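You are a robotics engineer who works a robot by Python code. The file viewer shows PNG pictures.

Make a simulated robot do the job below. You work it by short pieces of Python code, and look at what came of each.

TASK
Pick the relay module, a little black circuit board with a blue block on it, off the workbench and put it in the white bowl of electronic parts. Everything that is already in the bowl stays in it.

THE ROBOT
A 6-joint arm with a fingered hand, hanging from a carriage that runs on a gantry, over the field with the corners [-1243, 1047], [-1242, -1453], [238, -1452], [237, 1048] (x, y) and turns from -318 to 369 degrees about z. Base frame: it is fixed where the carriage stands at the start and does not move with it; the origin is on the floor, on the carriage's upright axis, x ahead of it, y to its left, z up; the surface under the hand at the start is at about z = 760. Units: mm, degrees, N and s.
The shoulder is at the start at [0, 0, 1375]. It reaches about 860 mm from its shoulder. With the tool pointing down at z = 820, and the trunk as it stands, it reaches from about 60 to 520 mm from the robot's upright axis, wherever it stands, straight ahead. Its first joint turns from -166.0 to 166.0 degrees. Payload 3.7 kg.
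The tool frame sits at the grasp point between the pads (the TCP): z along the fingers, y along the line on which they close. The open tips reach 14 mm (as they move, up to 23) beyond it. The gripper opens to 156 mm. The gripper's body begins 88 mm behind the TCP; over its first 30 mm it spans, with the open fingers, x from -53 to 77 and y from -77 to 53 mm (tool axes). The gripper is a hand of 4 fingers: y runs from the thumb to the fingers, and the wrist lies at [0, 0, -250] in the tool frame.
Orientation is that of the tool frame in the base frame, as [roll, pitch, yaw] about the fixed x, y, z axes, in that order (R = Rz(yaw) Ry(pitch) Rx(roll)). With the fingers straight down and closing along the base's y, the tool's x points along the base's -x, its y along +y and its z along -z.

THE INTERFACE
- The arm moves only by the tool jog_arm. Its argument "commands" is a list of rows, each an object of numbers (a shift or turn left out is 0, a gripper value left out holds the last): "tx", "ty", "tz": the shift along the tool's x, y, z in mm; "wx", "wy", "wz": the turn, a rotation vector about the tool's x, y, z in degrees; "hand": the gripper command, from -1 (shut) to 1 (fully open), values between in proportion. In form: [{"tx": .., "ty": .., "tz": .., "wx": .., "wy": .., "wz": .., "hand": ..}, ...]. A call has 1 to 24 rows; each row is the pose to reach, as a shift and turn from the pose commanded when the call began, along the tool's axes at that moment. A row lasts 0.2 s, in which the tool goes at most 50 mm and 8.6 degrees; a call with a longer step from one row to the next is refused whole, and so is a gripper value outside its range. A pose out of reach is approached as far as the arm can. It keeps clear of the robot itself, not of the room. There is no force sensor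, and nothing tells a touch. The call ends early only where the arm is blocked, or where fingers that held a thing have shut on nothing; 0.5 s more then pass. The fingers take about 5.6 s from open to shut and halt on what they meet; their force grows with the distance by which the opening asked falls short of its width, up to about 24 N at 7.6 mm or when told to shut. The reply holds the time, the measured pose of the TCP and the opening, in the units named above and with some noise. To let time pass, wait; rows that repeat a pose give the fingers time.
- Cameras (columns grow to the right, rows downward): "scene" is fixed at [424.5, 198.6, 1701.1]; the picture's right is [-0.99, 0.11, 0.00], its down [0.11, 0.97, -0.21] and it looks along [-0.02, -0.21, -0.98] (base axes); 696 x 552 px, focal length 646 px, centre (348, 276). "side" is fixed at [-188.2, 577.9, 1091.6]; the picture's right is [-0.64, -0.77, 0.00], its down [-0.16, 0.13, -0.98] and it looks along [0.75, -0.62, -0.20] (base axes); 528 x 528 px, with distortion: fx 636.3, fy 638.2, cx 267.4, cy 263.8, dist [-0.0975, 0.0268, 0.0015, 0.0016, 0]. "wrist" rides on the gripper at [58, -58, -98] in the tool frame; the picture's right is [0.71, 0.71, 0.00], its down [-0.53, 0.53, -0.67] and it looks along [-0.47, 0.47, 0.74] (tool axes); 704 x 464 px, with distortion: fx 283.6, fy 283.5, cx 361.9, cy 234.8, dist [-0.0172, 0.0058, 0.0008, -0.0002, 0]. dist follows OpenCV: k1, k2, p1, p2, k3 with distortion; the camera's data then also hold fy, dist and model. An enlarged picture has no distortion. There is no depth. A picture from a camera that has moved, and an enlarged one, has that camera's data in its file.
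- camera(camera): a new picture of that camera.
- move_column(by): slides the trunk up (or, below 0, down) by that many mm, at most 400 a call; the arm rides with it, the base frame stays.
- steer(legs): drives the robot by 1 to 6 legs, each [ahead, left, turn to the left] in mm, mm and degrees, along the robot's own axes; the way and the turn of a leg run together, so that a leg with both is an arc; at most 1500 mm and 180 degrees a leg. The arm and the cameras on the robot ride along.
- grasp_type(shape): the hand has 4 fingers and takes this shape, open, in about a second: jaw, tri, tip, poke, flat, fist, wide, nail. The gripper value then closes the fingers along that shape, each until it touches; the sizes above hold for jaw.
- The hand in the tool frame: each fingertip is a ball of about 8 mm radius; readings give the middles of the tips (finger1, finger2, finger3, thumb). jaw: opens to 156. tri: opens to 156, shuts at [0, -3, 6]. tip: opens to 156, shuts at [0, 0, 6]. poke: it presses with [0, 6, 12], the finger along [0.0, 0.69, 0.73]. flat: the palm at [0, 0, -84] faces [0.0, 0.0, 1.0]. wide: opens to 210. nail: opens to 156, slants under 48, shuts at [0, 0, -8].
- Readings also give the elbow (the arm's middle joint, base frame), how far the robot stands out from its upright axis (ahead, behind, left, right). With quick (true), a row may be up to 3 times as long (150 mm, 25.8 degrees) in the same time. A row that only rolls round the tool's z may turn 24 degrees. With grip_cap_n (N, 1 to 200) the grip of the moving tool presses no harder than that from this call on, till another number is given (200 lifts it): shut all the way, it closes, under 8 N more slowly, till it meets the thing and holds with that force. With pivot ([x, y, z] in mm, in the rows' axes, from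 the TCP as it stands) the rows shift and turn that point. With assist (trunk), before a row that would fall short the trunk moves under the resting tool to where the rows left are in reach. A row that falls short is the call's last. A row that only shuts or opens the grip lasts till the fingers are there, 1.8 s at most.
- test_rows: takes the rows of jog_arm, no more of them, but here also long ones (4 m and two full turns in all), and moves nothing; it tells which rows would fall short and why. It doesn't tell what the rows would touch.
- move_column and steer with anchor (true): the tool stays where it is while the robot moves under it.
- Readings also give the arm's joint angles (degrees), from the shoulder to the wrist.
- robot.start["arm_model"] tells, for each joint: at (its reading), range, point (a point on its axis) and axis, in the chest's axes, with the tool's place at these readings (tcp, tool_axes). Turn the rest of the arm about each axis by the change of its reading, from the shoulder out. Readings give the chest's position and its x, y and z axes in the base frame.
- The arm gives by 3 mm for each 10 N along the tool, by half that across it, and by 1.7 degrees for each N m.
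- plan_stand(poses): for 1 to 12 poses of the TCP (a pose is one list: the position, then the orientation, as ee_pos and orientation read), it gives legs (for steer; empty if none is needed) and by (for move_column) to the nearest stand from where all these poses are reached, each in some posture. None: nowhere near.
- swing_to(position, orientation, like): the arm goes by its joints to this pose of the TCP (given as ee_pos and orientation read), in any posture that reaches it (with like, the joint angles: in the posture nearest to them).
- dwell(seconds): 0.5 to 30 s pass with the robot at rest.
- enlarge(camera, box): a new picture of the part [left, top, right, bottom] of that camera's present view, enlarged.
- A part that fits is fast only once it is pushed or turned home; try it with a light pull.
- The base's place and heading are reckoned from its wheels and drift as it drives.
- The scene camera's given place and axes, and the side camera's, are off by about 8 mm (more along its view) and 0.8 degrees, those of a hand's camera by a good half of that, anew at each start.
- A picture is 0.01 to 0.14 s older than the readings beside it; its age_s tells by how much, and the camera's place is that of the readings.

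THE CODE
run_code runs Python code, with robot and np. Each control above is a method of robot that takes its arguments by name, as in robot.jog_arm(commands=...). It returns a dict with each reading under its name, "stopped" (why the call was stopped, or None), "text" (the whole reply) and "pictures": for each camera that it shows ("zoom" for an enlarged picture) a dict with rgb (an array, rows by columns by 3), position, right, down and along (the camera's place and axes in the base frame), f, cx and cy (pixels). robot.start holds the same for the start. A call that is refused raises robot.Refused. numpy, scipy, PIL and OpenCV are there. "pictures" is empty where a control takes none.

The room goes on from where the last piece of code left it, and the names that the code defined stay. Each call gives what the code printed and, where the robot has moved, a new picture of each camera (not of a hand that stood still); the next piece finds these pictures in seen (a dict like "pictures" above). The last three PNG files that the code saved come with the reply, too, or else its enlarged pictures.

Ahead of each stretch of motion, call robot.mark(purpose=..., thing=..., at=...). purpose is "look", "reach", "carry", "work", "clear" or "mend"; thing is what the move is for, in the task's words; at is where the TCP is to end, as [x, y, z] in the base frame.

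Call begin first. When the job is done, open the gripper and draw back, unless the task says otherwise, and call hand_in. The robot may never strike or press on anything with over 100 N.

Request:
begin()

```text
The code runs in /workdir/runs/start0.
time: 0.0
ee_pos: [567.0, -166.5, 1038.0]
orientation: [-180.0, 0.1, 179.9]
width: 156.1
shape: jaw
fingertips: [[86.2, -0.2, 6.4], [0.1, 85.8, 6.5], [-86.3, -0.1, 6.1], [-0.1, -86.5, 5.8]]
joint angles: [16.4, 65.8, 0.0, 36.2, 0.1, -102.0, -106.4]
elbow: [314.1, -92.3, 1267.9]
trunk travel left (down, up): [-601.0, 78.0]
robot x, y, heading: [0.9, -2.3, 0.0]
stands out: [662.0, 94.0, 97.0, 262.0]
chest position: [-0.3, -0.4, 1374.6]
chest axes: [[1.0, 0.0, 0.0], [0.0, 1.0, 0.0], [0.0, 0.0, 1.0]]
at 0 s; pictures: scene, wrist, side
```

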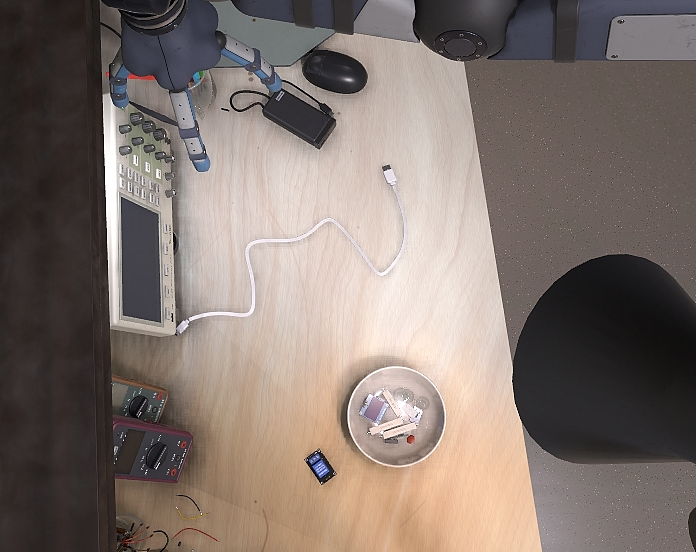

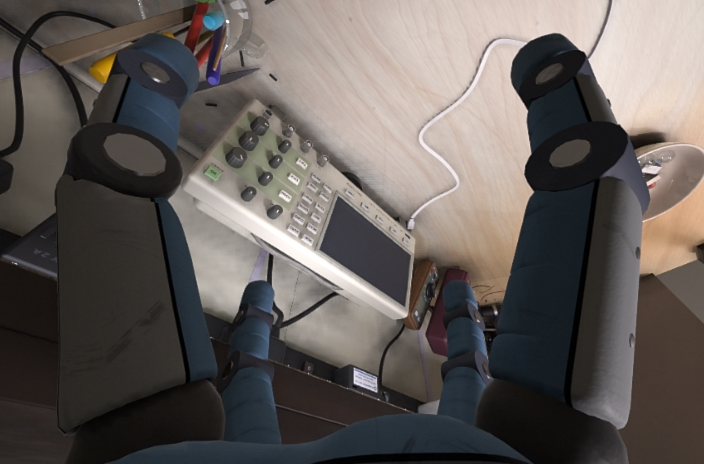

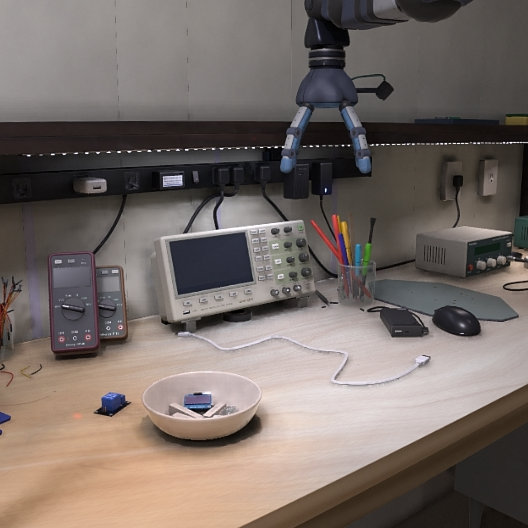

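```python
import numpy as np, cv2
from PIL import Image
print(robot.start.keys())
print(robot.start['arm_model'])
for k,p in robot.start['pictures'].items(): print(k,{a:b for a,b in p.items() if a!='rgb'})
z1=robot.enlarge(camera='scene',box=[280,427,360,507])['pictures']['zoom']
z2=robot.enlarge(camera='side',box=[72,365,152,445])['pictures']['zoom']
z3=robot.enlarge(camera='scene',box=[330,350,470,490])['pictures']['zoom']
for z in (z1,z2,z3): print({a:b for a,b in z.items() if a!='rgb'},z['rgb'].shape)
```

```text
dict_keys(['stopped', 'text', 'time', 'ee_pos', 'orientation', 'width', 'shape', 'fingertips', 'joint angles', 'elbow', 'trunk travel left (down, up)', 'robot x, y, heading', 'stands out', 'chest position', 'chest axes', 'pictures', 'arm_model'])
{'at': [16.39, 65.82, 0.0, 36.2, 0.05, -102.01, -106.45], 'range': [[-164.0, 164.0], [-66.0, 124.0], [0.0, 0.0], [2.0, 147.0], [-84.0, 84.0], [-115.0, 115.0], [-172.0, 172.0]], 'point': [[0.0, 0.0, 98.4], [0.0, 0.0, 0.0], [89.1, -26.2, -41.7], [310.8, -91.4, -107.0], [498.4, -146.6, -101.2], [567.0, -166.9, -86.0], [567.1, -166.8, -156.0]], 'axis': [[0.0, 0.0, -1.0], [-0.2822, -0.9594, 0.0], [0.0, 0.0, 0.0], [-0.2822, -0.9594, 0.0], [0.1997, -0.0588, -0.9781], [-0.283, -0.9591, -0.0002], [0.0001, 0.0002, -1.0]], 'slides': [False, False, False, False, False, False, False], 'tcp': [567.1, -166.8, -336.4], 'tool_axes': [[-1.0, -0.0001, -0.0001], [-0.0001, 1.0, 0.0002], [0.0001, 0.0002, -1.0]]}
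scene {'position': array([ 424.5,  198.6, 1701.1]), 'right': array([-0.9941,  0.1085,  0.    ]), 'down': array([ 0.1061,  0.9724, -0.2077]), 'along': array([-0.0225, -0.2065, -0.9782]), 'f': 646.2, 'cx': 348.0, 'cy': 276.0, 'age_s': 0.113}
wrist {'position': array([ 510.2, -224.6, 1138. ]), 'right': array([-0.7075,  0.7067,  0.0012]), 'down': array([0.526 , 0.5254, 0.6689]), 'along': array([ 0.4721,  0.4738, -0.7434]), 'f': 283.6, 'cx': 361.9, 'cy': 234.8, 'fy': 283.5, 'dist': array([-0.0172,  0.0058,  0.0008, -0.0002,  0.    ]), 'model': 'radial', 'age_s': 0.032}
side {'position': array([-188.2,  577.9, 1091.6]), 'right': array([-0.6369, -0.771 ,  0.    ]), 'down': array([-0.1578,  0.1304, -0.9788]), 'along': array([ 0.7546, -0.6234, -0.2047]), 'f': 636.3, 'cx': 267.4, 'cy': 263.8, 'fy': 638.2, 'dist': array([-0.0975,  0.0268,  0.0015,  0.0016,  0.    ]), 'model': 'radial', 'age_s': 0.105}
{'position': array([ 424.5,  198.6, 1701.1]), 'right': array([-0.9941,  0.1085,  0.    ]), 'down': array([ 0.1061,  0.9724, -0.2077]), 'along': array([-0.0225, -0.2065, -0.9782]), 'f': 4458.5, 'cx': 541.2, 'cy': -1041.9, 'age_s': 0.113} (552, 696, 3)
{'position': array([-188.2,  577.9, 1091.6]), 'right': array([-0.6369, -0.771 ,  0.    ]), 'down': array([-0.1578,  0.1304, -0.9788]), 'along': array([ 0.7546, -0.6234, -0.2047]), 'f': 4058.5, 'cx': 1268.8, 'cy': -645.1, 'age_s': 0.105} (528, 528, 3)
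{'position': array([ 424.5,  198.6, 1701.1]), 'right': array([-0.9941,  0.1085,  0.    ]), 'down': array([ 0.1061,  0.9724, -0.2077]), 'along': array([-0.0225, -0.2065, -0.9782]), 'f': 2547.7, 'cx': 143.0, 'cy': -291.8, 'age_s': 0.113} (552, 696, 3)
at 0 s; pictures: 002_zoom.png, 003_zoom.png, 004_zoom.png
```

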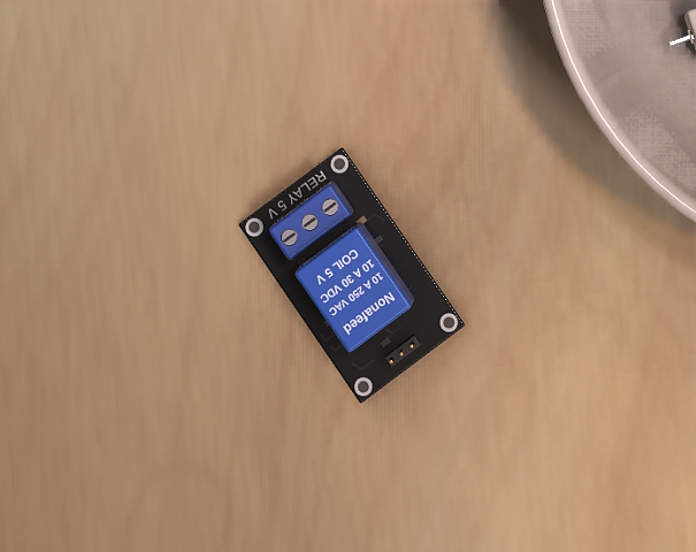

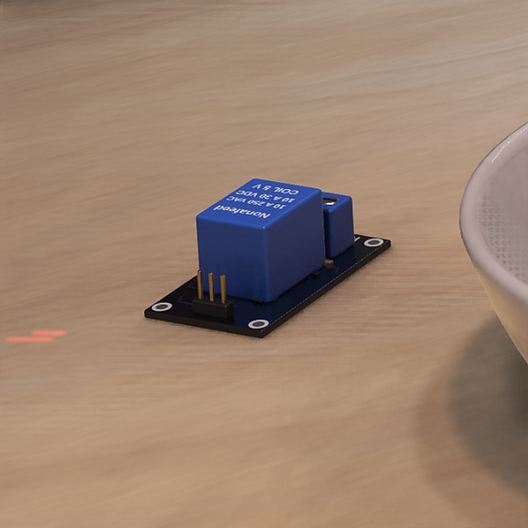

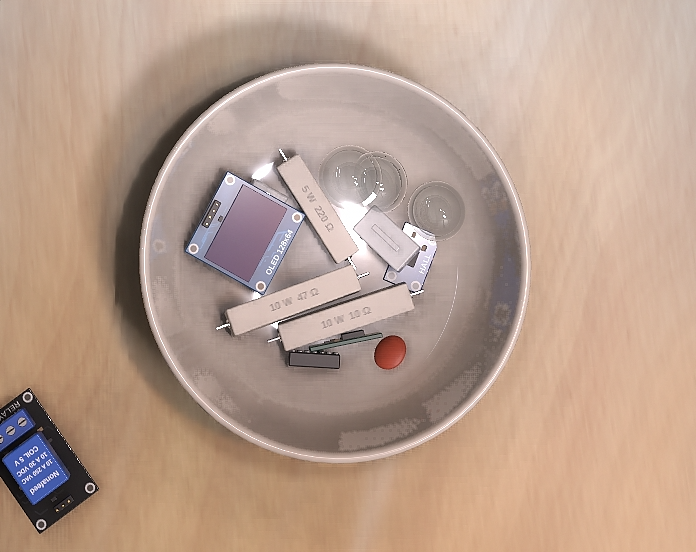

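```python
def ray(p,uv):
    u,v=uv
    if 'dist' in p and p.get('dist') is not None:
        K=np.array([[p['f'],0,p['cx']],[0,p.get('fy',p['f']),p['cy']],[0,0,1]])
        x,y=cv2.undistortPoints(np.array([[[u,v]]],float),K,np.array(p['dist'],float))[0,0]
    else:
        x,y=(u-p['cx'])/p['f'],(v-p['cy'])/p['f']
    d=x*np.array(p['right'])+y*np.array(p['down'])+np.array(p['along'])
    return np.array(p['position'],float),d/np.linalg.norm(d)
def onz(p,uv,z):
    o,d=ray(p,uv); return o+d*(z-o[2])/d[2]
def tri(*obs):
    A=np.zeros((3,3));b=np.zeros(3);rs=[ray(p,uv) for p,uv in obs]
    for o,d in rs:
        M=np.eye(3)-np.outer(d,d);A+=M;b+=M@o
    X=np.linalg.solve(A,b)
    return X,[float(np.linalg.norm(np.cross(X-o,d))) for o,d in rs]
def proj(p,X):
    d=np.array(X,float)-p['position'];c=np.array([d@p['right'],d@p['down'],d@p['along']])
    if p.get('dist') is not None:
        K=np.array([[p['f'],0,p['cx']],[0,p.get('fy',p['f']),p['cy']],[0,0,1]])
        return cv2.projectPoints(c[None],np.zeros(3),np.zeros(3),K,np.array(p['dist'],float))[0][0,0]
    return np.array([p['cx']+p['f']*c[0]/c[2],p['cy']+p['f']*c[1]/c[2]])
np.set_printoptions(precision=1,suppress=True)
pairs=[((448,322),(258,324)),((363,386),(162,307)),((339,163),(373,242)),((295,272),(252,178)),((356,226),(321,188)),((409,304),(265,228)),((348,351),(196,216))]
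for a,b in pairs: print(tri((z1,a),(z2,b)), onz(z1,a,762),onz(z2,b,762))
z4=robot.enlarge(camera='side',box=[132,335,272,475])['pictures']['zoom']
z5=robot.enlarge(camera='side',box=[265,70,395,200])['pictures']['zoom']
z6=robot.enlarge(camera='scene',box=[90,10,300,180])['pictures']['zoom']
```

```text
(array([453.5, 280.9, 769.2]), [3.3230659833418237, 3.323065983341712]) [452.2 278.6 762. ] [470. 277. 762.]
(array([471.6, 291.2, 769. ]), [3.205043854822339, 3.2050438548223545]) [470.5 289.  762. ] [488.2 287.6 762. ]
(array([472.3, 248. , 769.3]), [3.5379073268804166, 3.5379073268804087]) [471.  245.2 762. ] [489.4 243.5 762. ]
(array([482.3, 267.1, 784.1]), [3.546312809945822, 3.5463128099458787]) [482.  265.5 762. ] [532.9 247.8 762. ]
(array([469.4, 259.6, 784.3]), [3.4451039835260966, 3.4451039835260953]) [468.8 257.9 762. ] [519.5 239.4 762. ]
(array([460.4, 275.4, 783.9]), [3.3069174742156737, 3.3069174742158944]) [459.7 274.2 762. ] [508.8 256.7 762. ]
(array([473.2, 282.9, 784. ]), [3.252333763668879, 3.2523337636687133]) [472.9 282.  762. ] [522.7 264.6 762. ]
at 0 s; pictures: 005_zoom.png, 006_zoom.png, 007_zoom.png
```

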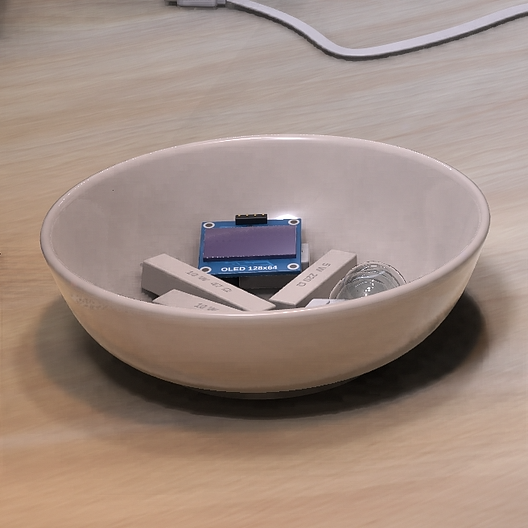

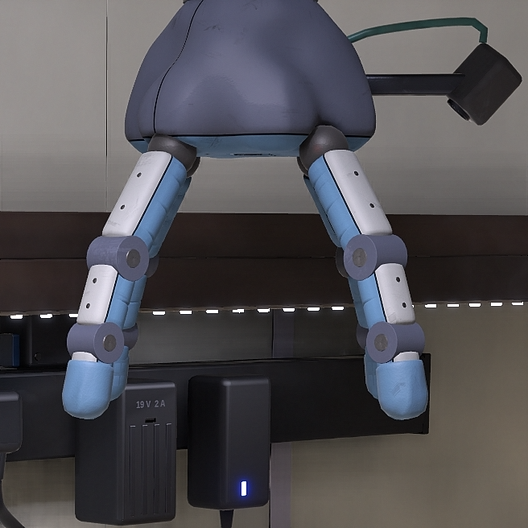

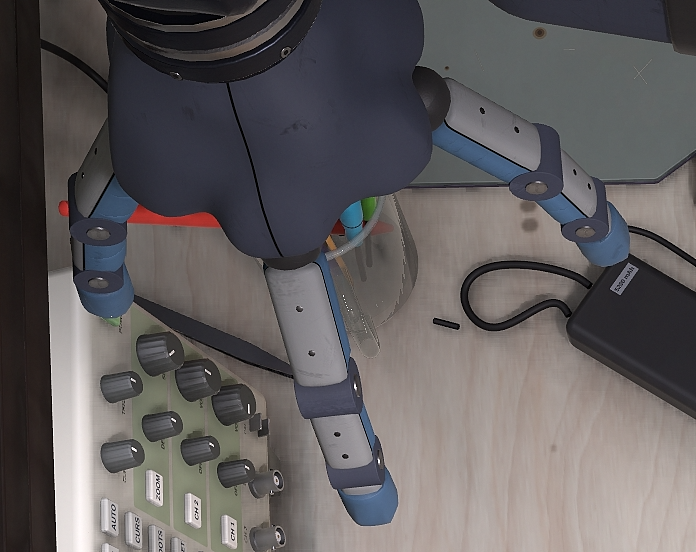

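```python
z7=robot.enlarge(camera='scene',box=[396,232,696,552])['pictures']['zoom']
im=z7['rgb'].astype(float)/255
Image.fromarray((im**0.45*255).astype(np.uint8)).save('dark.png')
for k in ('side','wrist'):
    im=robot.start['pictures'][k]['rgb'].astype(float)/255
    Image.fromarray((im**0.5*255).astype(np.uint8)).resize((im.shape[1]*2,im.shape[0]*2),Image.LANCZOS).save(k+'_g.png')
from scipy.spatial.transform import Rotation as Rot
from scipy.optimize import least_squares
rimS=[(139,262),(335,63),(530,262),(335,463),(196,123),(473,123),(197,403),(473,403)]
rimD=[(40,237),(265,134),(491,215),(265,317),(100,297),(420,285),(120,161),(400,153)]
def res(q):
    r=[]
    for p,pts in ((z3,rimS),(z4,rimD)):
        t=np.linspace(0,2*np.pi,720)
        P=np.array([proj(p,[q[0]+q[3]*np.cos(a),q[1]+q[3]*np.sin(a),q[2]]) for a in t])
        for uv in pts: r.append(np.linalg.norm(onz(p,uv,q[2])[:2]-q[:2]-(q[4]*np.array([-.637,-.771]) if p is z4 else 0))-q[3])
    return r
s=least_squares(res,[365,210,810,67,0]);print(s.x,np.array(s.fun))
R0=Rot.from_euler('xyz',robot.start['orientation'],degrees=True).as_matrix()
for t in robot.start['fingertips']:
    X=np.array(robot.start['ee_pos'])+R0@t
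    print(X,proj(z5,X),proj(z6,X))
print(robot.plan_stand(poses=[[471,271,775,180,0,119.7],[471,271,880,180,0,119.7],[365,210,800,180,0,119.7],[365,210,950,180,0,119.7]])['text'])
```

```text
[359.6 209.2 807.9  66.6  -8.7] [ 0.4  0.3  0.3  0.4 -0.5  0.5  0.4 -0.4 -1.2  1.4  0.9 -0.3  0.1 -0.
  0.4 -2.7]
[ 480.8 -166.5 1031.4] [394.2 410. ] [569.7 259.4]
[ 567.1  -80.7 1031.5] [ 79.6 408. ] [336.1 516.5]
[ 653.3 -166.8 1032.1] [ 98.4 389.9] [ 71.6 307.8]
[ 567.  -253.  1032.2] [380. 391.] [307.5  60.1]
legs: None
by: None
at 0 s; pictures: scene, wrist, side, dark.png, side_g.png, wrist_g.png
```

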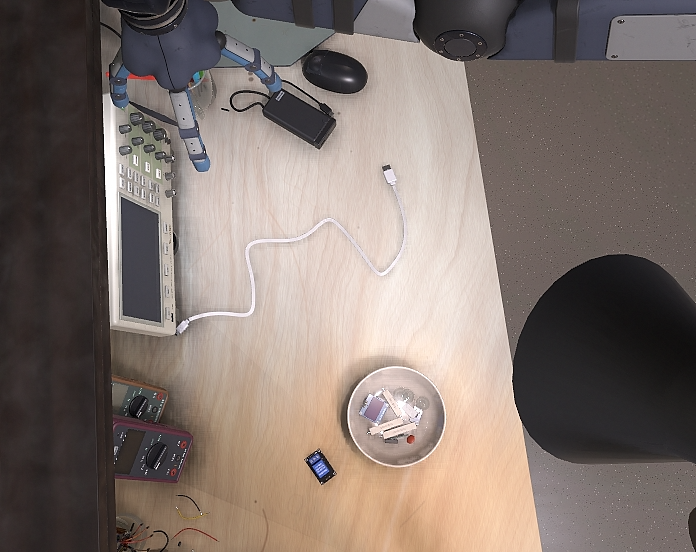

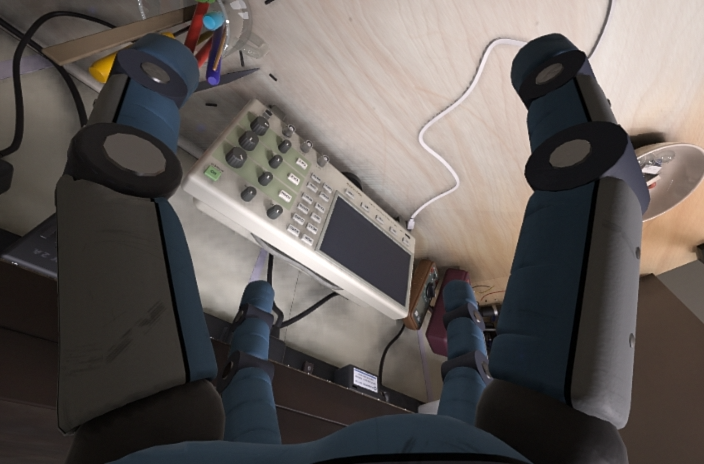

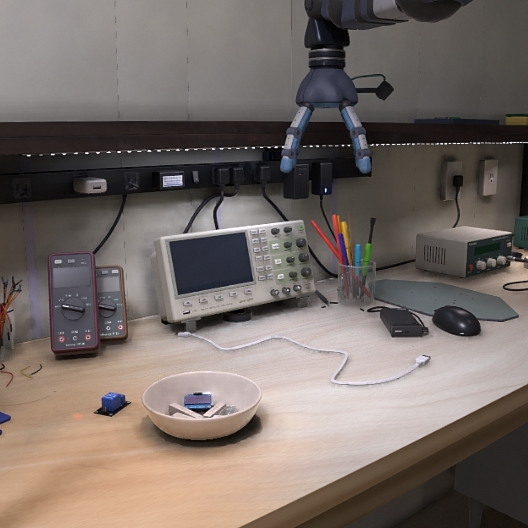

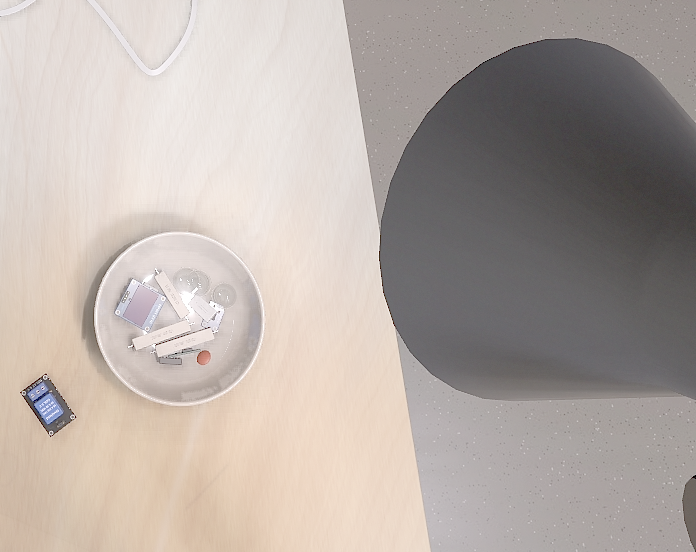

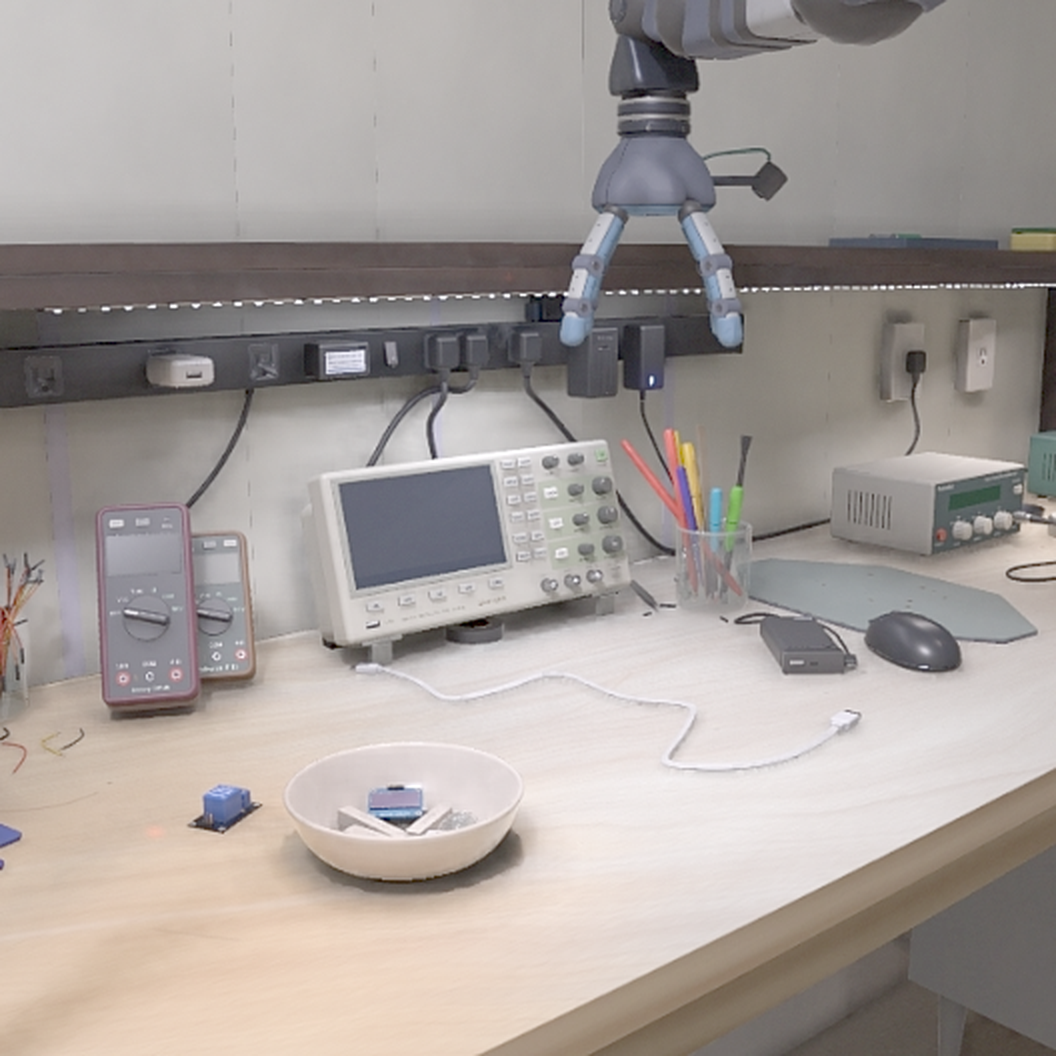

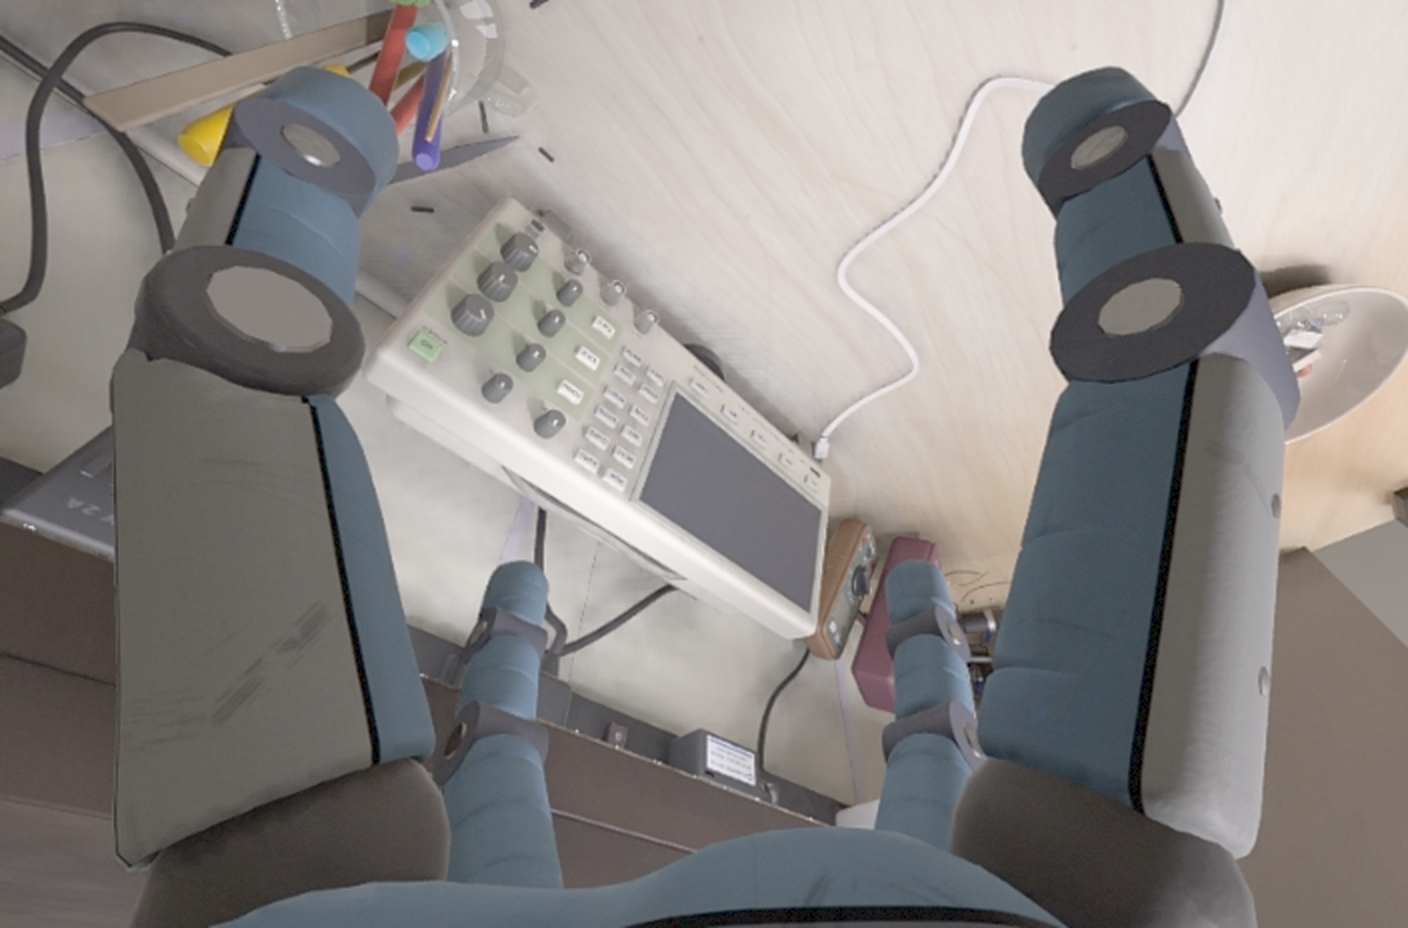

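```python
S0=robot.start['pictures']['scene'];D0=robot.start['pictures']['side'];W0=robot.start['pictures']['wrist']
lamp_px=[(513,375),(518,335),(535,300),(565,270),(600,255),(630,254),(660,265),(696,302),(696,462),(640,462),(580,463),(550,455),(528,432),(516,405)]
for z in (1100,1150,1200,1225,1250,1300,1400):
    P=np.array([onz(S0,uv,z) for uv in lamp_px]);Q=np.array([proj(D0,X) for X in P])
    print(z,P.min(0),P.max(0),'side v max',Q[:,1].max().round(),Q[:,0].min().round(),Q[:,0].max().round())
print('table edge',onz(S0,(465,62),760),onz(S0,(540,552),760))
print('shelf edge',onz(S0,(100,0),1090),onz(S0,(117,552),1090))
for ps in ([[483,272,775,180,0,119.7]],[[372,210,800,180,0,119.7]],[[483,272,775,180,0,119.7],[483,272,860,180,0,119.7],[372,210,790,180,0,119.7],[372,210,860,180,0,119.7]]):
    print(robot.plan_stand(poses=ps)['text'])
zw=robot.enlarge(camera='wrist',box=[560,130,704,330])['pictures']['zoom']
zs=robot.enlarge(camera='scene',box=[100,150,420,400])['pictures']['zoom']
zd=robot.enlarge(camera='side',box=[145,190,445,420])['pictures']['zoom']
```

```text
1100 [  87.2   77.5 1100. ] [ 271.4  274.9 1100. ] side v max 123.0 233.0 485.0
1150 [ 115.3   87.5 1150. ] [ 284.1  268.6 1150. ] side v max 70.0 227.0 454.0
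1200 [ 143.3   97.6 1200. ] [ 296.8  262.2 1200. ] side v max 17.0 221.0 424.0
1225 [ 157.3  102.6 1225. ] [ 303.2  259.1 1225. ] side v max -9.0 218.0 410.0
1250 [ 171.4  107.7 1250. ] [ 309.6  255.9 1250. ] side v max -35.0 215.0 396.0
1300 [ 199.4  117.8 1300. ] [ 322.3  249.5 1300. ] side v max -86.0 209.0 368.0
1400 [ 255.5  137.9 1400. ] [ 347.8  236.8 1400. ] side v max -186.0 199.0 314.0
table edge [ 178.6 -328.   760. ] [184.1 411.2 760. ]
shelf edge [ 640.  -257.2 1090. ] [ 641.1  296.  1090. ]
legs: [[225.0, 75.0, 0.0]]
by: 0.0
legs: []
by: -100.0
legs: [[225.0, 75.0, 0.0]]
by: 0.0
at 0 s; pictures: scene, wrist, side, 014_zoom.png, 015_zoom.png, 016_zoom.png
```

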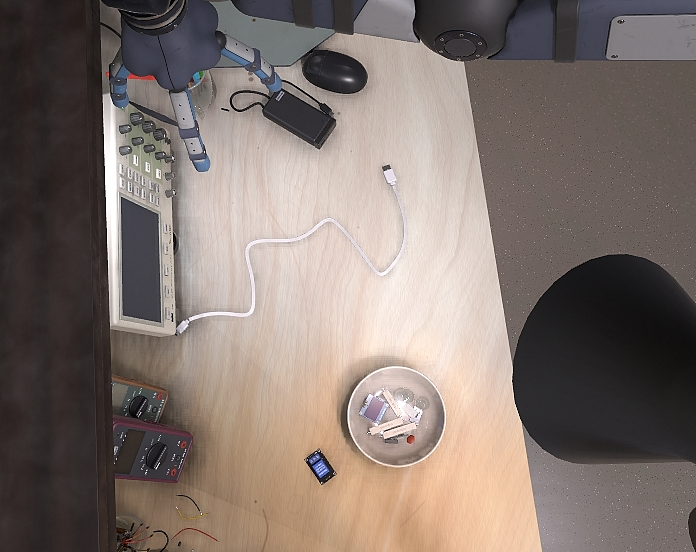

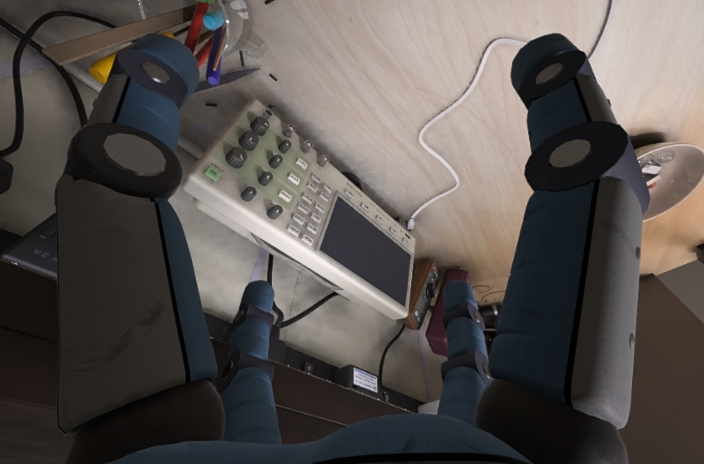

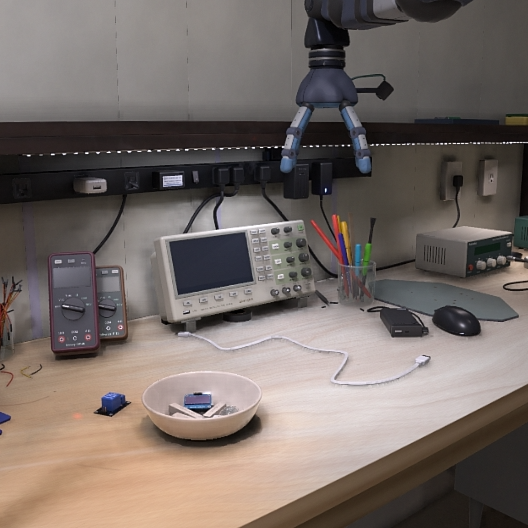

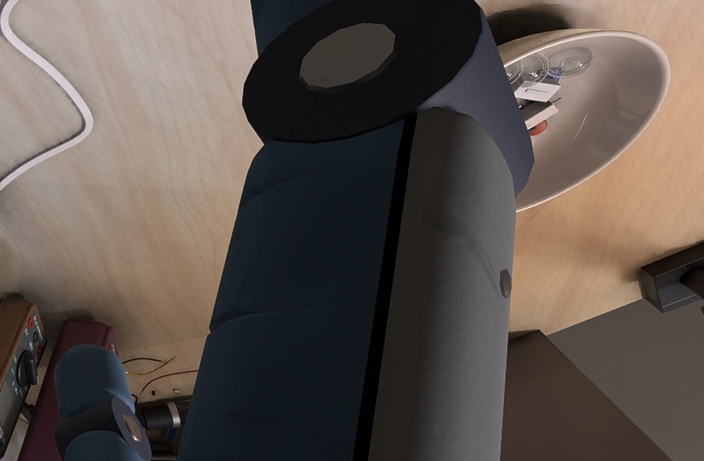

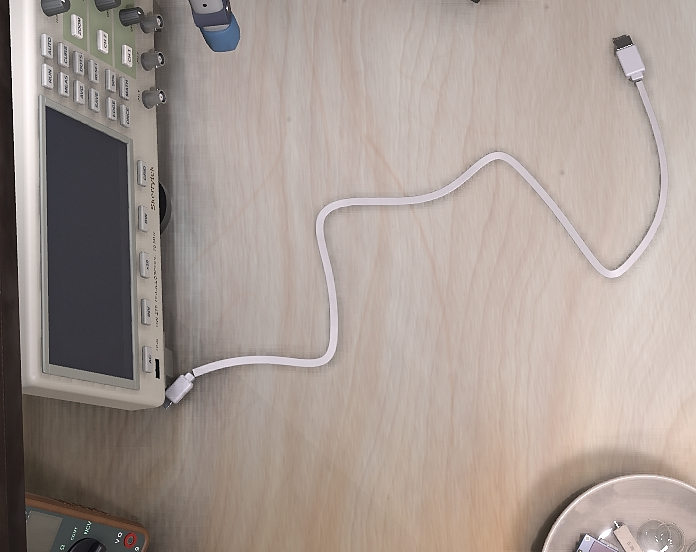

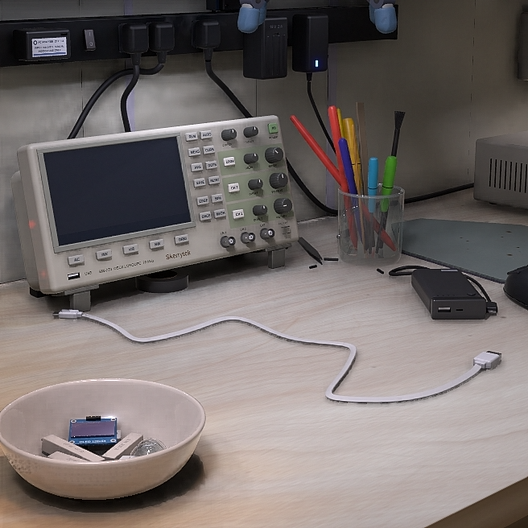

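```python
def adj(p,d):
    q=dict(p);Rm=Rot.from_rotvec(np.radians(d[3:6])).as_matrix()
    q['position']=np.array(p['position'])+d[:3]
    for k in('right','down','along'): q[k]=Rm@np.array(p[k])
    return q
tips0=[np.array(robot.start['ee_pos'])+R0@t for t in robot.start['fingertips']]
ctrl=[(0,z6,(606,243),tips0[0]),(0,z6,(372,501),tips0[1]),(0,z6,(108,293),tips0[2]),(1,z5,(402,395),tips0[0]),(1,z5,(86,395),tips0[1])]
feats=[[(0,z1,a),(1,z2,b)] for a,b in pairs]
feats+=[[(0,zs,(46,106)),(1,zd,(177,135)),(2,W0,(337.5,196.5))],[(0,zs,(127,144)),(1,zd,(191,222)),(2,W0,(411,256))][:2],[(0,zs,(133,380)),(1,zd,(58,246)),(2,W0,(411,256))],[(0,zs,(49,365)),(1,zd,(43,152)),(2,W0,(405.5,306))],[(0,zs,(629,60)),(1,zd,(487,358))]]
feats[7]=[(0,zs,(46,106)),(1,zd,(177,135)),(2,W0,(319.5,248.5))]
feats[8]=[(0,zs,(127,144)),(1,zd,(191,222)),(2,W0,(337.5,196.5))]
X0=np.array([tri(*[(p,uv) for _,p,uv in f])[0] for f in feats])
def resb(q):
    d=q[:18].reshape(3,6);X=q[18:].reshape(-1,3);r=[]
    for i,s in enumerate((1,1,.55)): r+=list(d[i,:3]/(7*s))+list(d[i,3:]/(.6*s))
    for c,p,uv,P in ctrl: r+=list((proj(adj(p,d[c]),P)-uv)/4)
    for f,P in zip(feats,X):
        for c,p,uv in f: r+=list((proj(adj(p,d[c]),P)-uv)/(1.5 if c<2 else .8))
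    return r
sb=least_squares(resb,np.r_[np.zeros(18),X0.ravel()])
DD=sb.x[:18].reshape(3,6);XX=sb.x[18:].reshape(-1,3)
np.set_printoptions(precision=2)
print(DD,sb.cost);print(XX);blk=XX[3:7].mean(0);print('block top',blk)
def res(q):
    return [np.linalg.norm(onz(p,uv,q[2])[:2]-q[:2])-q[3] for p,pts in ((adj(z3,DD[0]),rimS),(adj(z4,DD[1]),rimD)) for uv in pts]
bowl=least_squares(res,[365,210,810,67]).x;print('bowl',bowl)
v=XX[2]-XX[0];print(np.degrees(np.arctan2(v[1],v[0])))
def Rof(o): return Rot.from_euler('xyz',o,degrees=True)
def rows_for(p0,Rc,poses,hands=None):
    out=[]
    for i,(p,Rw) in enumerate(poses):
        t=Rc.inv().apply(np.array(p)-p0);w=np.degrees((Rc.inv()*Rw).as_rotvec())
        r=dict(tx=float(t[0]),ty=float(t[1]),tz=float(t[2]),wx=float(w[0]),wy=float(w[1]),wz=float(w[2]))
        if hands is not None and hands[i] is not None: r['hand']=float(hands[i])
        out.append(r)
    return out
C=np.array([210,-90.]);rel=blk[:2]-C;rr=np.linalg.norm(rel);az=np.degrees(np.arctan2(rel[1],rel[0]));print(rr,az)
turn=az-5
P1=np.array([rr*np.cos(np.radians(5)),rr*np.sin(np.radians(5)),890]);yaw1=119.7-turn
print(P1,turn,yaw1)
```

```text
[[ 2.98  1.09 -1.42  0.18 -0.7   0.27]
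 [ 0.97 -0.56 -0.5   0.39  0.02  0.14]
 [-3.56 -0.68  0.12 -0.11  0.2  -0.04]] 6.2218437952409404
[[ 466.26  282.74  761.94]
 [ 484.5   293.24  761.9 ]
 [ 485.29  249.63  761.82]
 [ 495.11  268.93  777.11]
 [ 482.1   261.24  777.28]
 [ 473.01  277.18  776.92]
 [ 485.93  284.83  777.08]
 [ 699.1   -99.48  910.02]
 [ 676.93  -98.84  825.87]
 [ 679.01   56.67  827.17]
 [ 701.87   56.02  910.86]
 [ 339.56 -143.51  764.57]]
block top [484.04 273.05 777.1 ]
bowl [373.65 213.5  801.05  67.07]
-60.11500081618483
454.86090143230916 52.95335037973153
[453.13  39.64 890.  ] 47.95335037973153 71.74664962026847
at 0 s; pictures: none, as the robot has not moved
```

```python
from scipy.spatial.transform import Slerp
def prof(n,ramp=2):
    w=np.array([min(1,(i+1)/(ramp+1),(n-i)/(ramp+1)) for i in range(n)]);return np.cumsum(w)/w.sum()
def line(p0,Ra,p1,Rb,n,ramp=2):
    sl=Slerp([0,1],Rot.concatenate([Ra,Rb]))
    return [(p0+(np.array(p1)-p0)*s,sl(min(s,1))) for s in prof(n,ramp)]
p0=np.array(robot.start['ee_pos']);Ra=Rof(robot.start['orientation'])
yaw1=299.9-turn
rows1=rows_for(p0,Ra,line(p0,Ra,P1,Rof([180,0,yaw1]),11))
print(rows1[-1]);print(robot.test_rows(commands=rows1)['text'])
th=np.radians(turn)
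leg=Rot.from_euler('z',-th/2).apply([*(C-[0,0]),0])[:2]/(np.sin(th/2)/(th/2));print(leg,turn)
```

```text
{'tx': 114.48773132298798, 'ty': 205.944685227459, 'tz': 147.80040642780972, 'wx': -0.06287256165390144, 'wy': 0.08646261551596794, 'wz': -72.04663030999052}
every row is in reach
fingertips at the last pose, as now bent (base frame): [[426.0, -43.0, 884.0], [371.0, 66.0, 885.0], [479.0, 121.0, 884.0], [534.0, 13.0, 884.0]]
[ 159.93 -172.56] 47.95335037973153
at 0 s; pictures: scene, wrist, side
```

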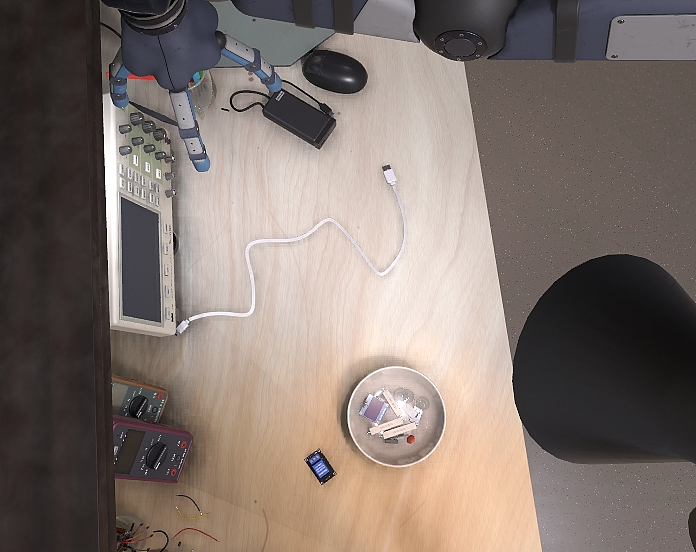

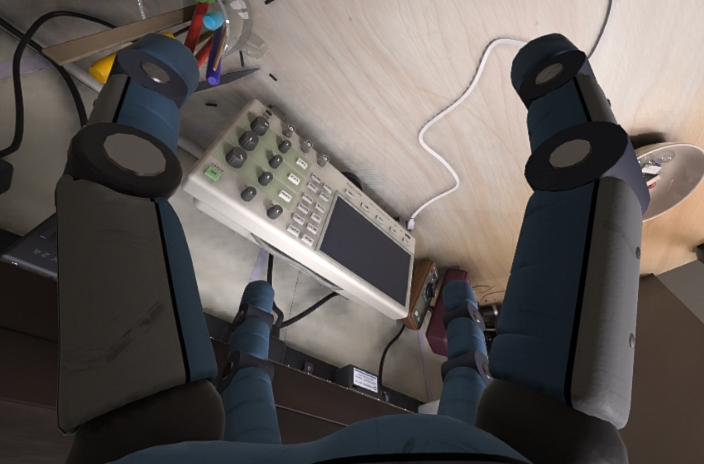

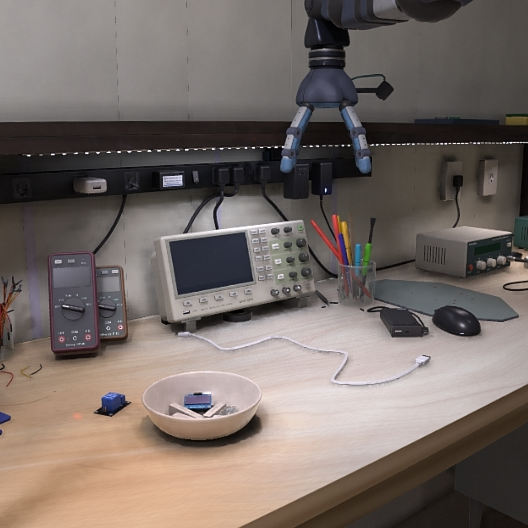

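```python
robot.mark(purpose='reach',thing='relay module',at=[484,273,780])
r=robot.jog_arm(commands=rows1);print(r['text'])
if r['stopped'] is None:
    r=robot.grasp_type(shape='tip');print(r['text'])
```

```text
time: 3.0
ee_pos: [453.3, 39.7, 890.2]
orientation: [179.8, 0.0, -108.0]
width: 156.1
shape: jaw
fingertips: [[86.2, -0.2, 6.4], [0.1, 85.8, 6.5], [-86.3, -0.1, 6.1], [-0.1, -86.5, 5.8]]
joint angles: [-5.0, 28.3, 0.0, 79.8, 0.1, -108.3, -157.2]
elbow: [190.4, 16.8, 1093.0]
joints allow a turn about the tool's z of: [330.0, -10.0]
trunk travel left (down, up): [-601.0, 78.0]
robot x, y, heading: [0.9, -2.3, 0.0]
stands out: [545.0, 94.0, 132.0, 94.0]
chest position: [-0.3, -0.4, 1374.6]
chest axes: [[1.0, 0.0, 0.0], [0.0, 1.0, 0.0], [0.0, 0.0, 1.0]]
time: 3.9
ee_pos: [453.4, 39.6, 890.3]
orientation: [179.8, 0.0, -108.1]
width: 156.2
shape: tip
fingertips: [[113.7, -0.3, -10.3], [0.1, 85.8, 6.5], [-114.2, 0.2, -9.9], [-0.1, -86.5, 5.8]]
joint angles: [-5.0, 28.4, 0.0, 79.7, 0.2, -108.3, -157.2]
elbow: [191.0, 18.7, 1093.6]
trunk travel left (down, up): [-601.0, 78.0]
robot x, y, heading: [0.9, -2.3, 0.0]
stands out: [546.0, 94.0, 161.0, 94.0]
chest position: [-0.3, -0.4, 1374.6]
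chest axes: [[1.0, 0.0, 0.0], [0.0, 1.0, 0.0], [0.0, 0.0, 1.0]]
at 4 s; pictures: scene, wrist, side
```

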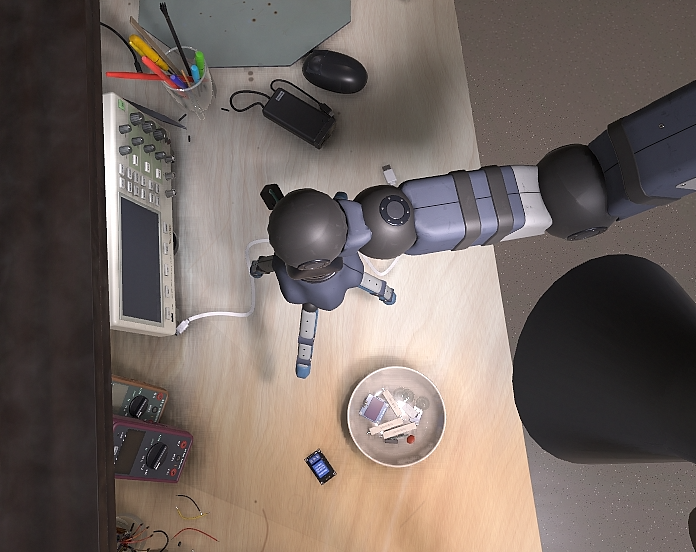

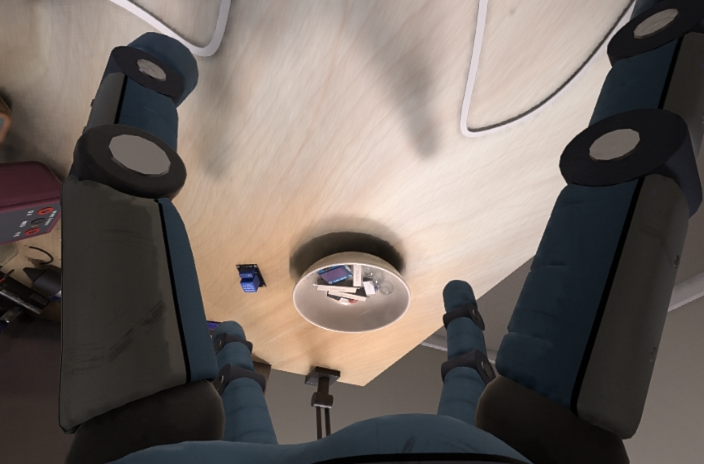

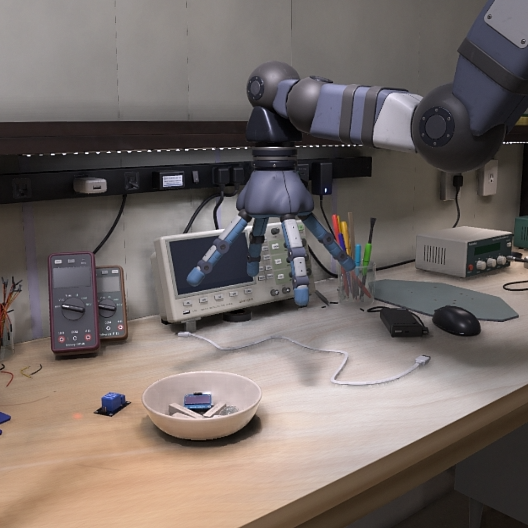

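```python
rB=r;seenB=dict(seen)
b1=robot.enlarge(camera='scene',box=[240,240,410,390])['pictures']['zoom']
b2=robot.enlarge(camera='side',box=[175,180,325,330])['pictures']['zoom']
b3=robot.enlarge(camera='wrist',box=[190,240,310,320])['pictures']['zoom']
tipsB=[np.array(r['ee_pos'])+Rof(r['orientation']).apply(t) for t in r['fingertips']]
for X in tipsB: print(X,proj(adj(b1,DD[0]),X),proj(adj(b2,DD[1]),X))
for X in XX[:7]: print(proj(b3,X))
```

```text
[418.4  -68.58 900.6 ] [ 406.07 -150.62] [612.19 300.12]
[371.79  66.17 884.1 ] [579.94 218.94] [442.31 420.38]
[488.72 148.2  900.2 ] [262.29 488.86] [ 61.38 352.16]
[535.63  12.83 884.2 ] [ 98.75 118.63] [273.65 320.28]
[461.29 262.52]
[368.55 265.54]
[411.69 147.89]
[321.97 245.06]
[393.79 242.7 ]
[419.62 295.48]
[350.41 298.97]
at 4 s; pictures: 023_zoom.png, 024_zoom.png, 025_zoom.png
```

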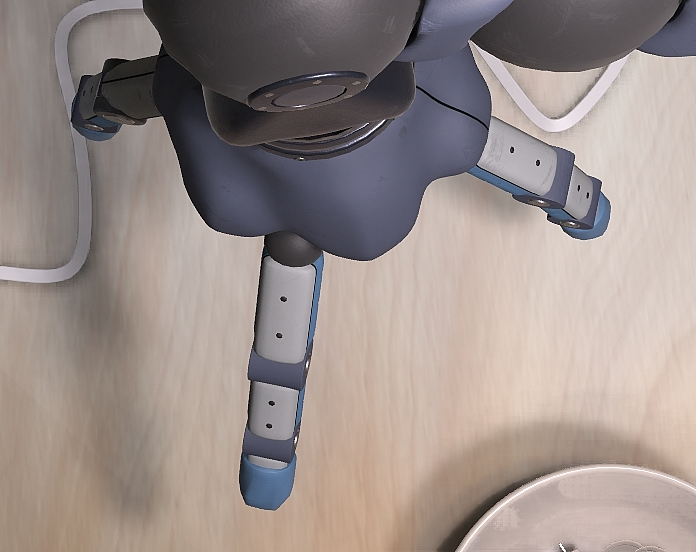

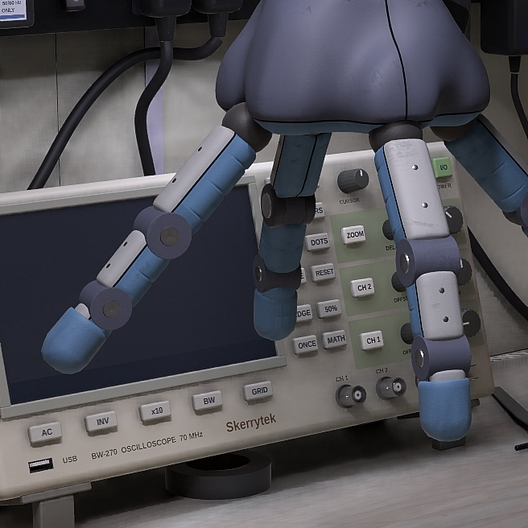

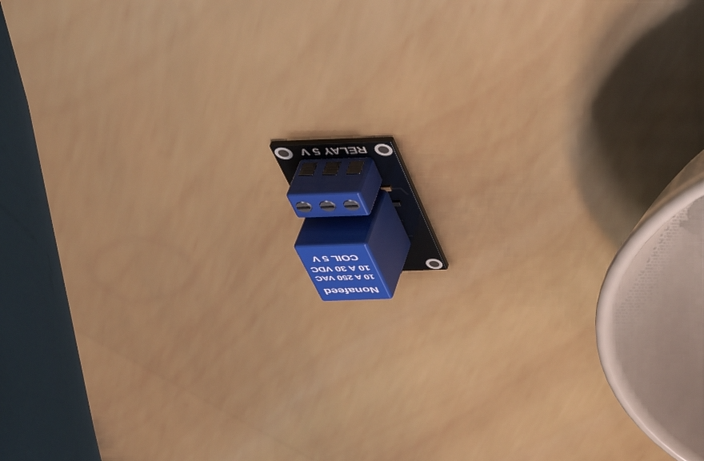

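```python
th=np.radians(turn)
leg=Rot.from_euler('z',-th/2).apply([C[0],C[1],0])[:2]/(np.sin(th/2)/(th/2))
r=robot.steer(legs=[[float(leg[0]),float(leg[1]),float(turn)]]);print(r['text'])
```

```text
time: 6.5
ee_pos: [487.0, 266.9, 891.2]
orientation: [179.8, -0.1, -60.7]
width: 155.8
shape: tip
fingertips: [[115.4, 0.5, -10.6], [0.1, 85.8, 6.5], [-115.1, -0.6, -11.4], [-0.1, -86.5, 5.8]]
joint angles: [-5.0, 28.3, 0.0, 79.8, 0.1, -108.3, -157.2]
elbow: [326.8, 59.1, 1092.8]
trunk travel left (down, up): [-601.0, 78.0]
robot x, y, heading: [206.9, -90.7, 47.4]
stands out: [545.0, 94.0, 162.0, 94.0]
chest position: [208.9, -91.6, 1374.5]
chest axes: [[0.6787, 0.7345, 0.0], [-0.7345, 0.6787, 0.0], [0.0, 0.0, 1.0]]
at 6 s; pictures: scene, wrist, side
```

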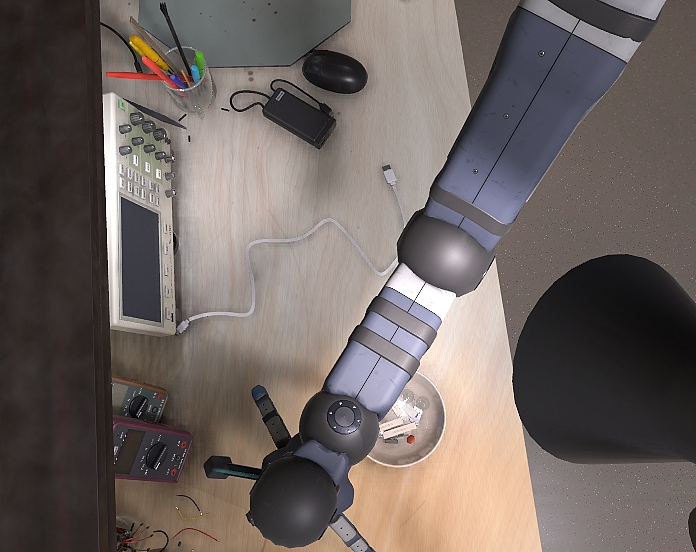

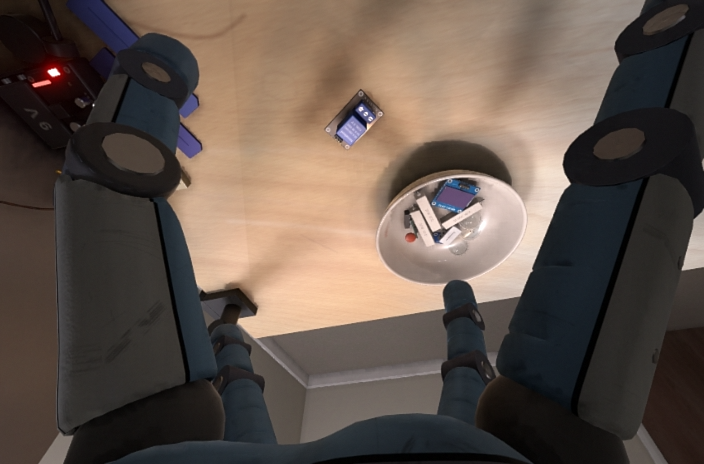

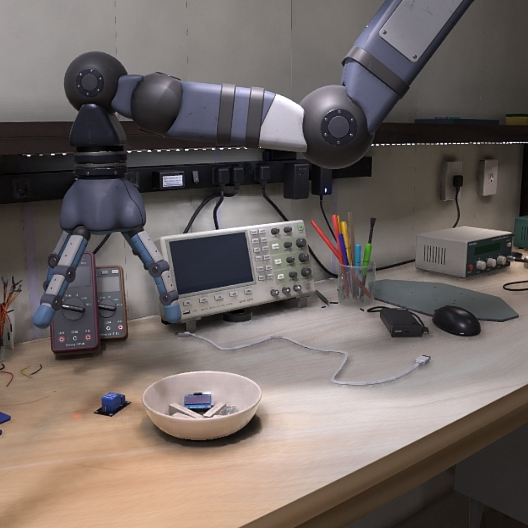

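```python
rC=r;seenC=dict(seen)
c1=robot.enlarge(camera='scene',box=[195,372,405,552])['pictures']['zoom']
c2=robot.enlarge(camera='side',box=[22,190,192,360])['pictures']['zoom']
rr_=robot.enlarge(camera='wrist',box=[295,80,415,160]);c3=rr_['pictures']['zoom']
print(rr_['text'])
tipsC=[np.array(r['ee_pos'])+Rof(r['orientation']).apply(t) for t in r['fingertips']]
for X in tipsC: print(X,proj(adj(c1,DD[0]),X),proj(adj(c2,DD[1]),X))
for X in XX[:7]: print(proj(c3,X))
```

```text
5.69 times; it has an f, cx and cy of its own
[543.06 166.05 902.  ] [220.7  61.9] [426.67 259.51]
[412.21 224.8  885.  ] [563.84 176.83] [467.69 387.34]
[431.22 367.61 902.4 ] [556.72 571.  ] [ 61.8  405.03]
[562.37 309.3  885.1 ] [205.59 438.79] [ 91.47 344.29]
[335.27 398.02]
[227.8  300.84]
[524.42 210.46]
[369.79 219.61]
[452.24 299.77]
[357.07 391.49]
[275.37 319.22]
at 6 s; pictures: 028_zoom.png, 029_zoom.png, 030_zoom.png
```

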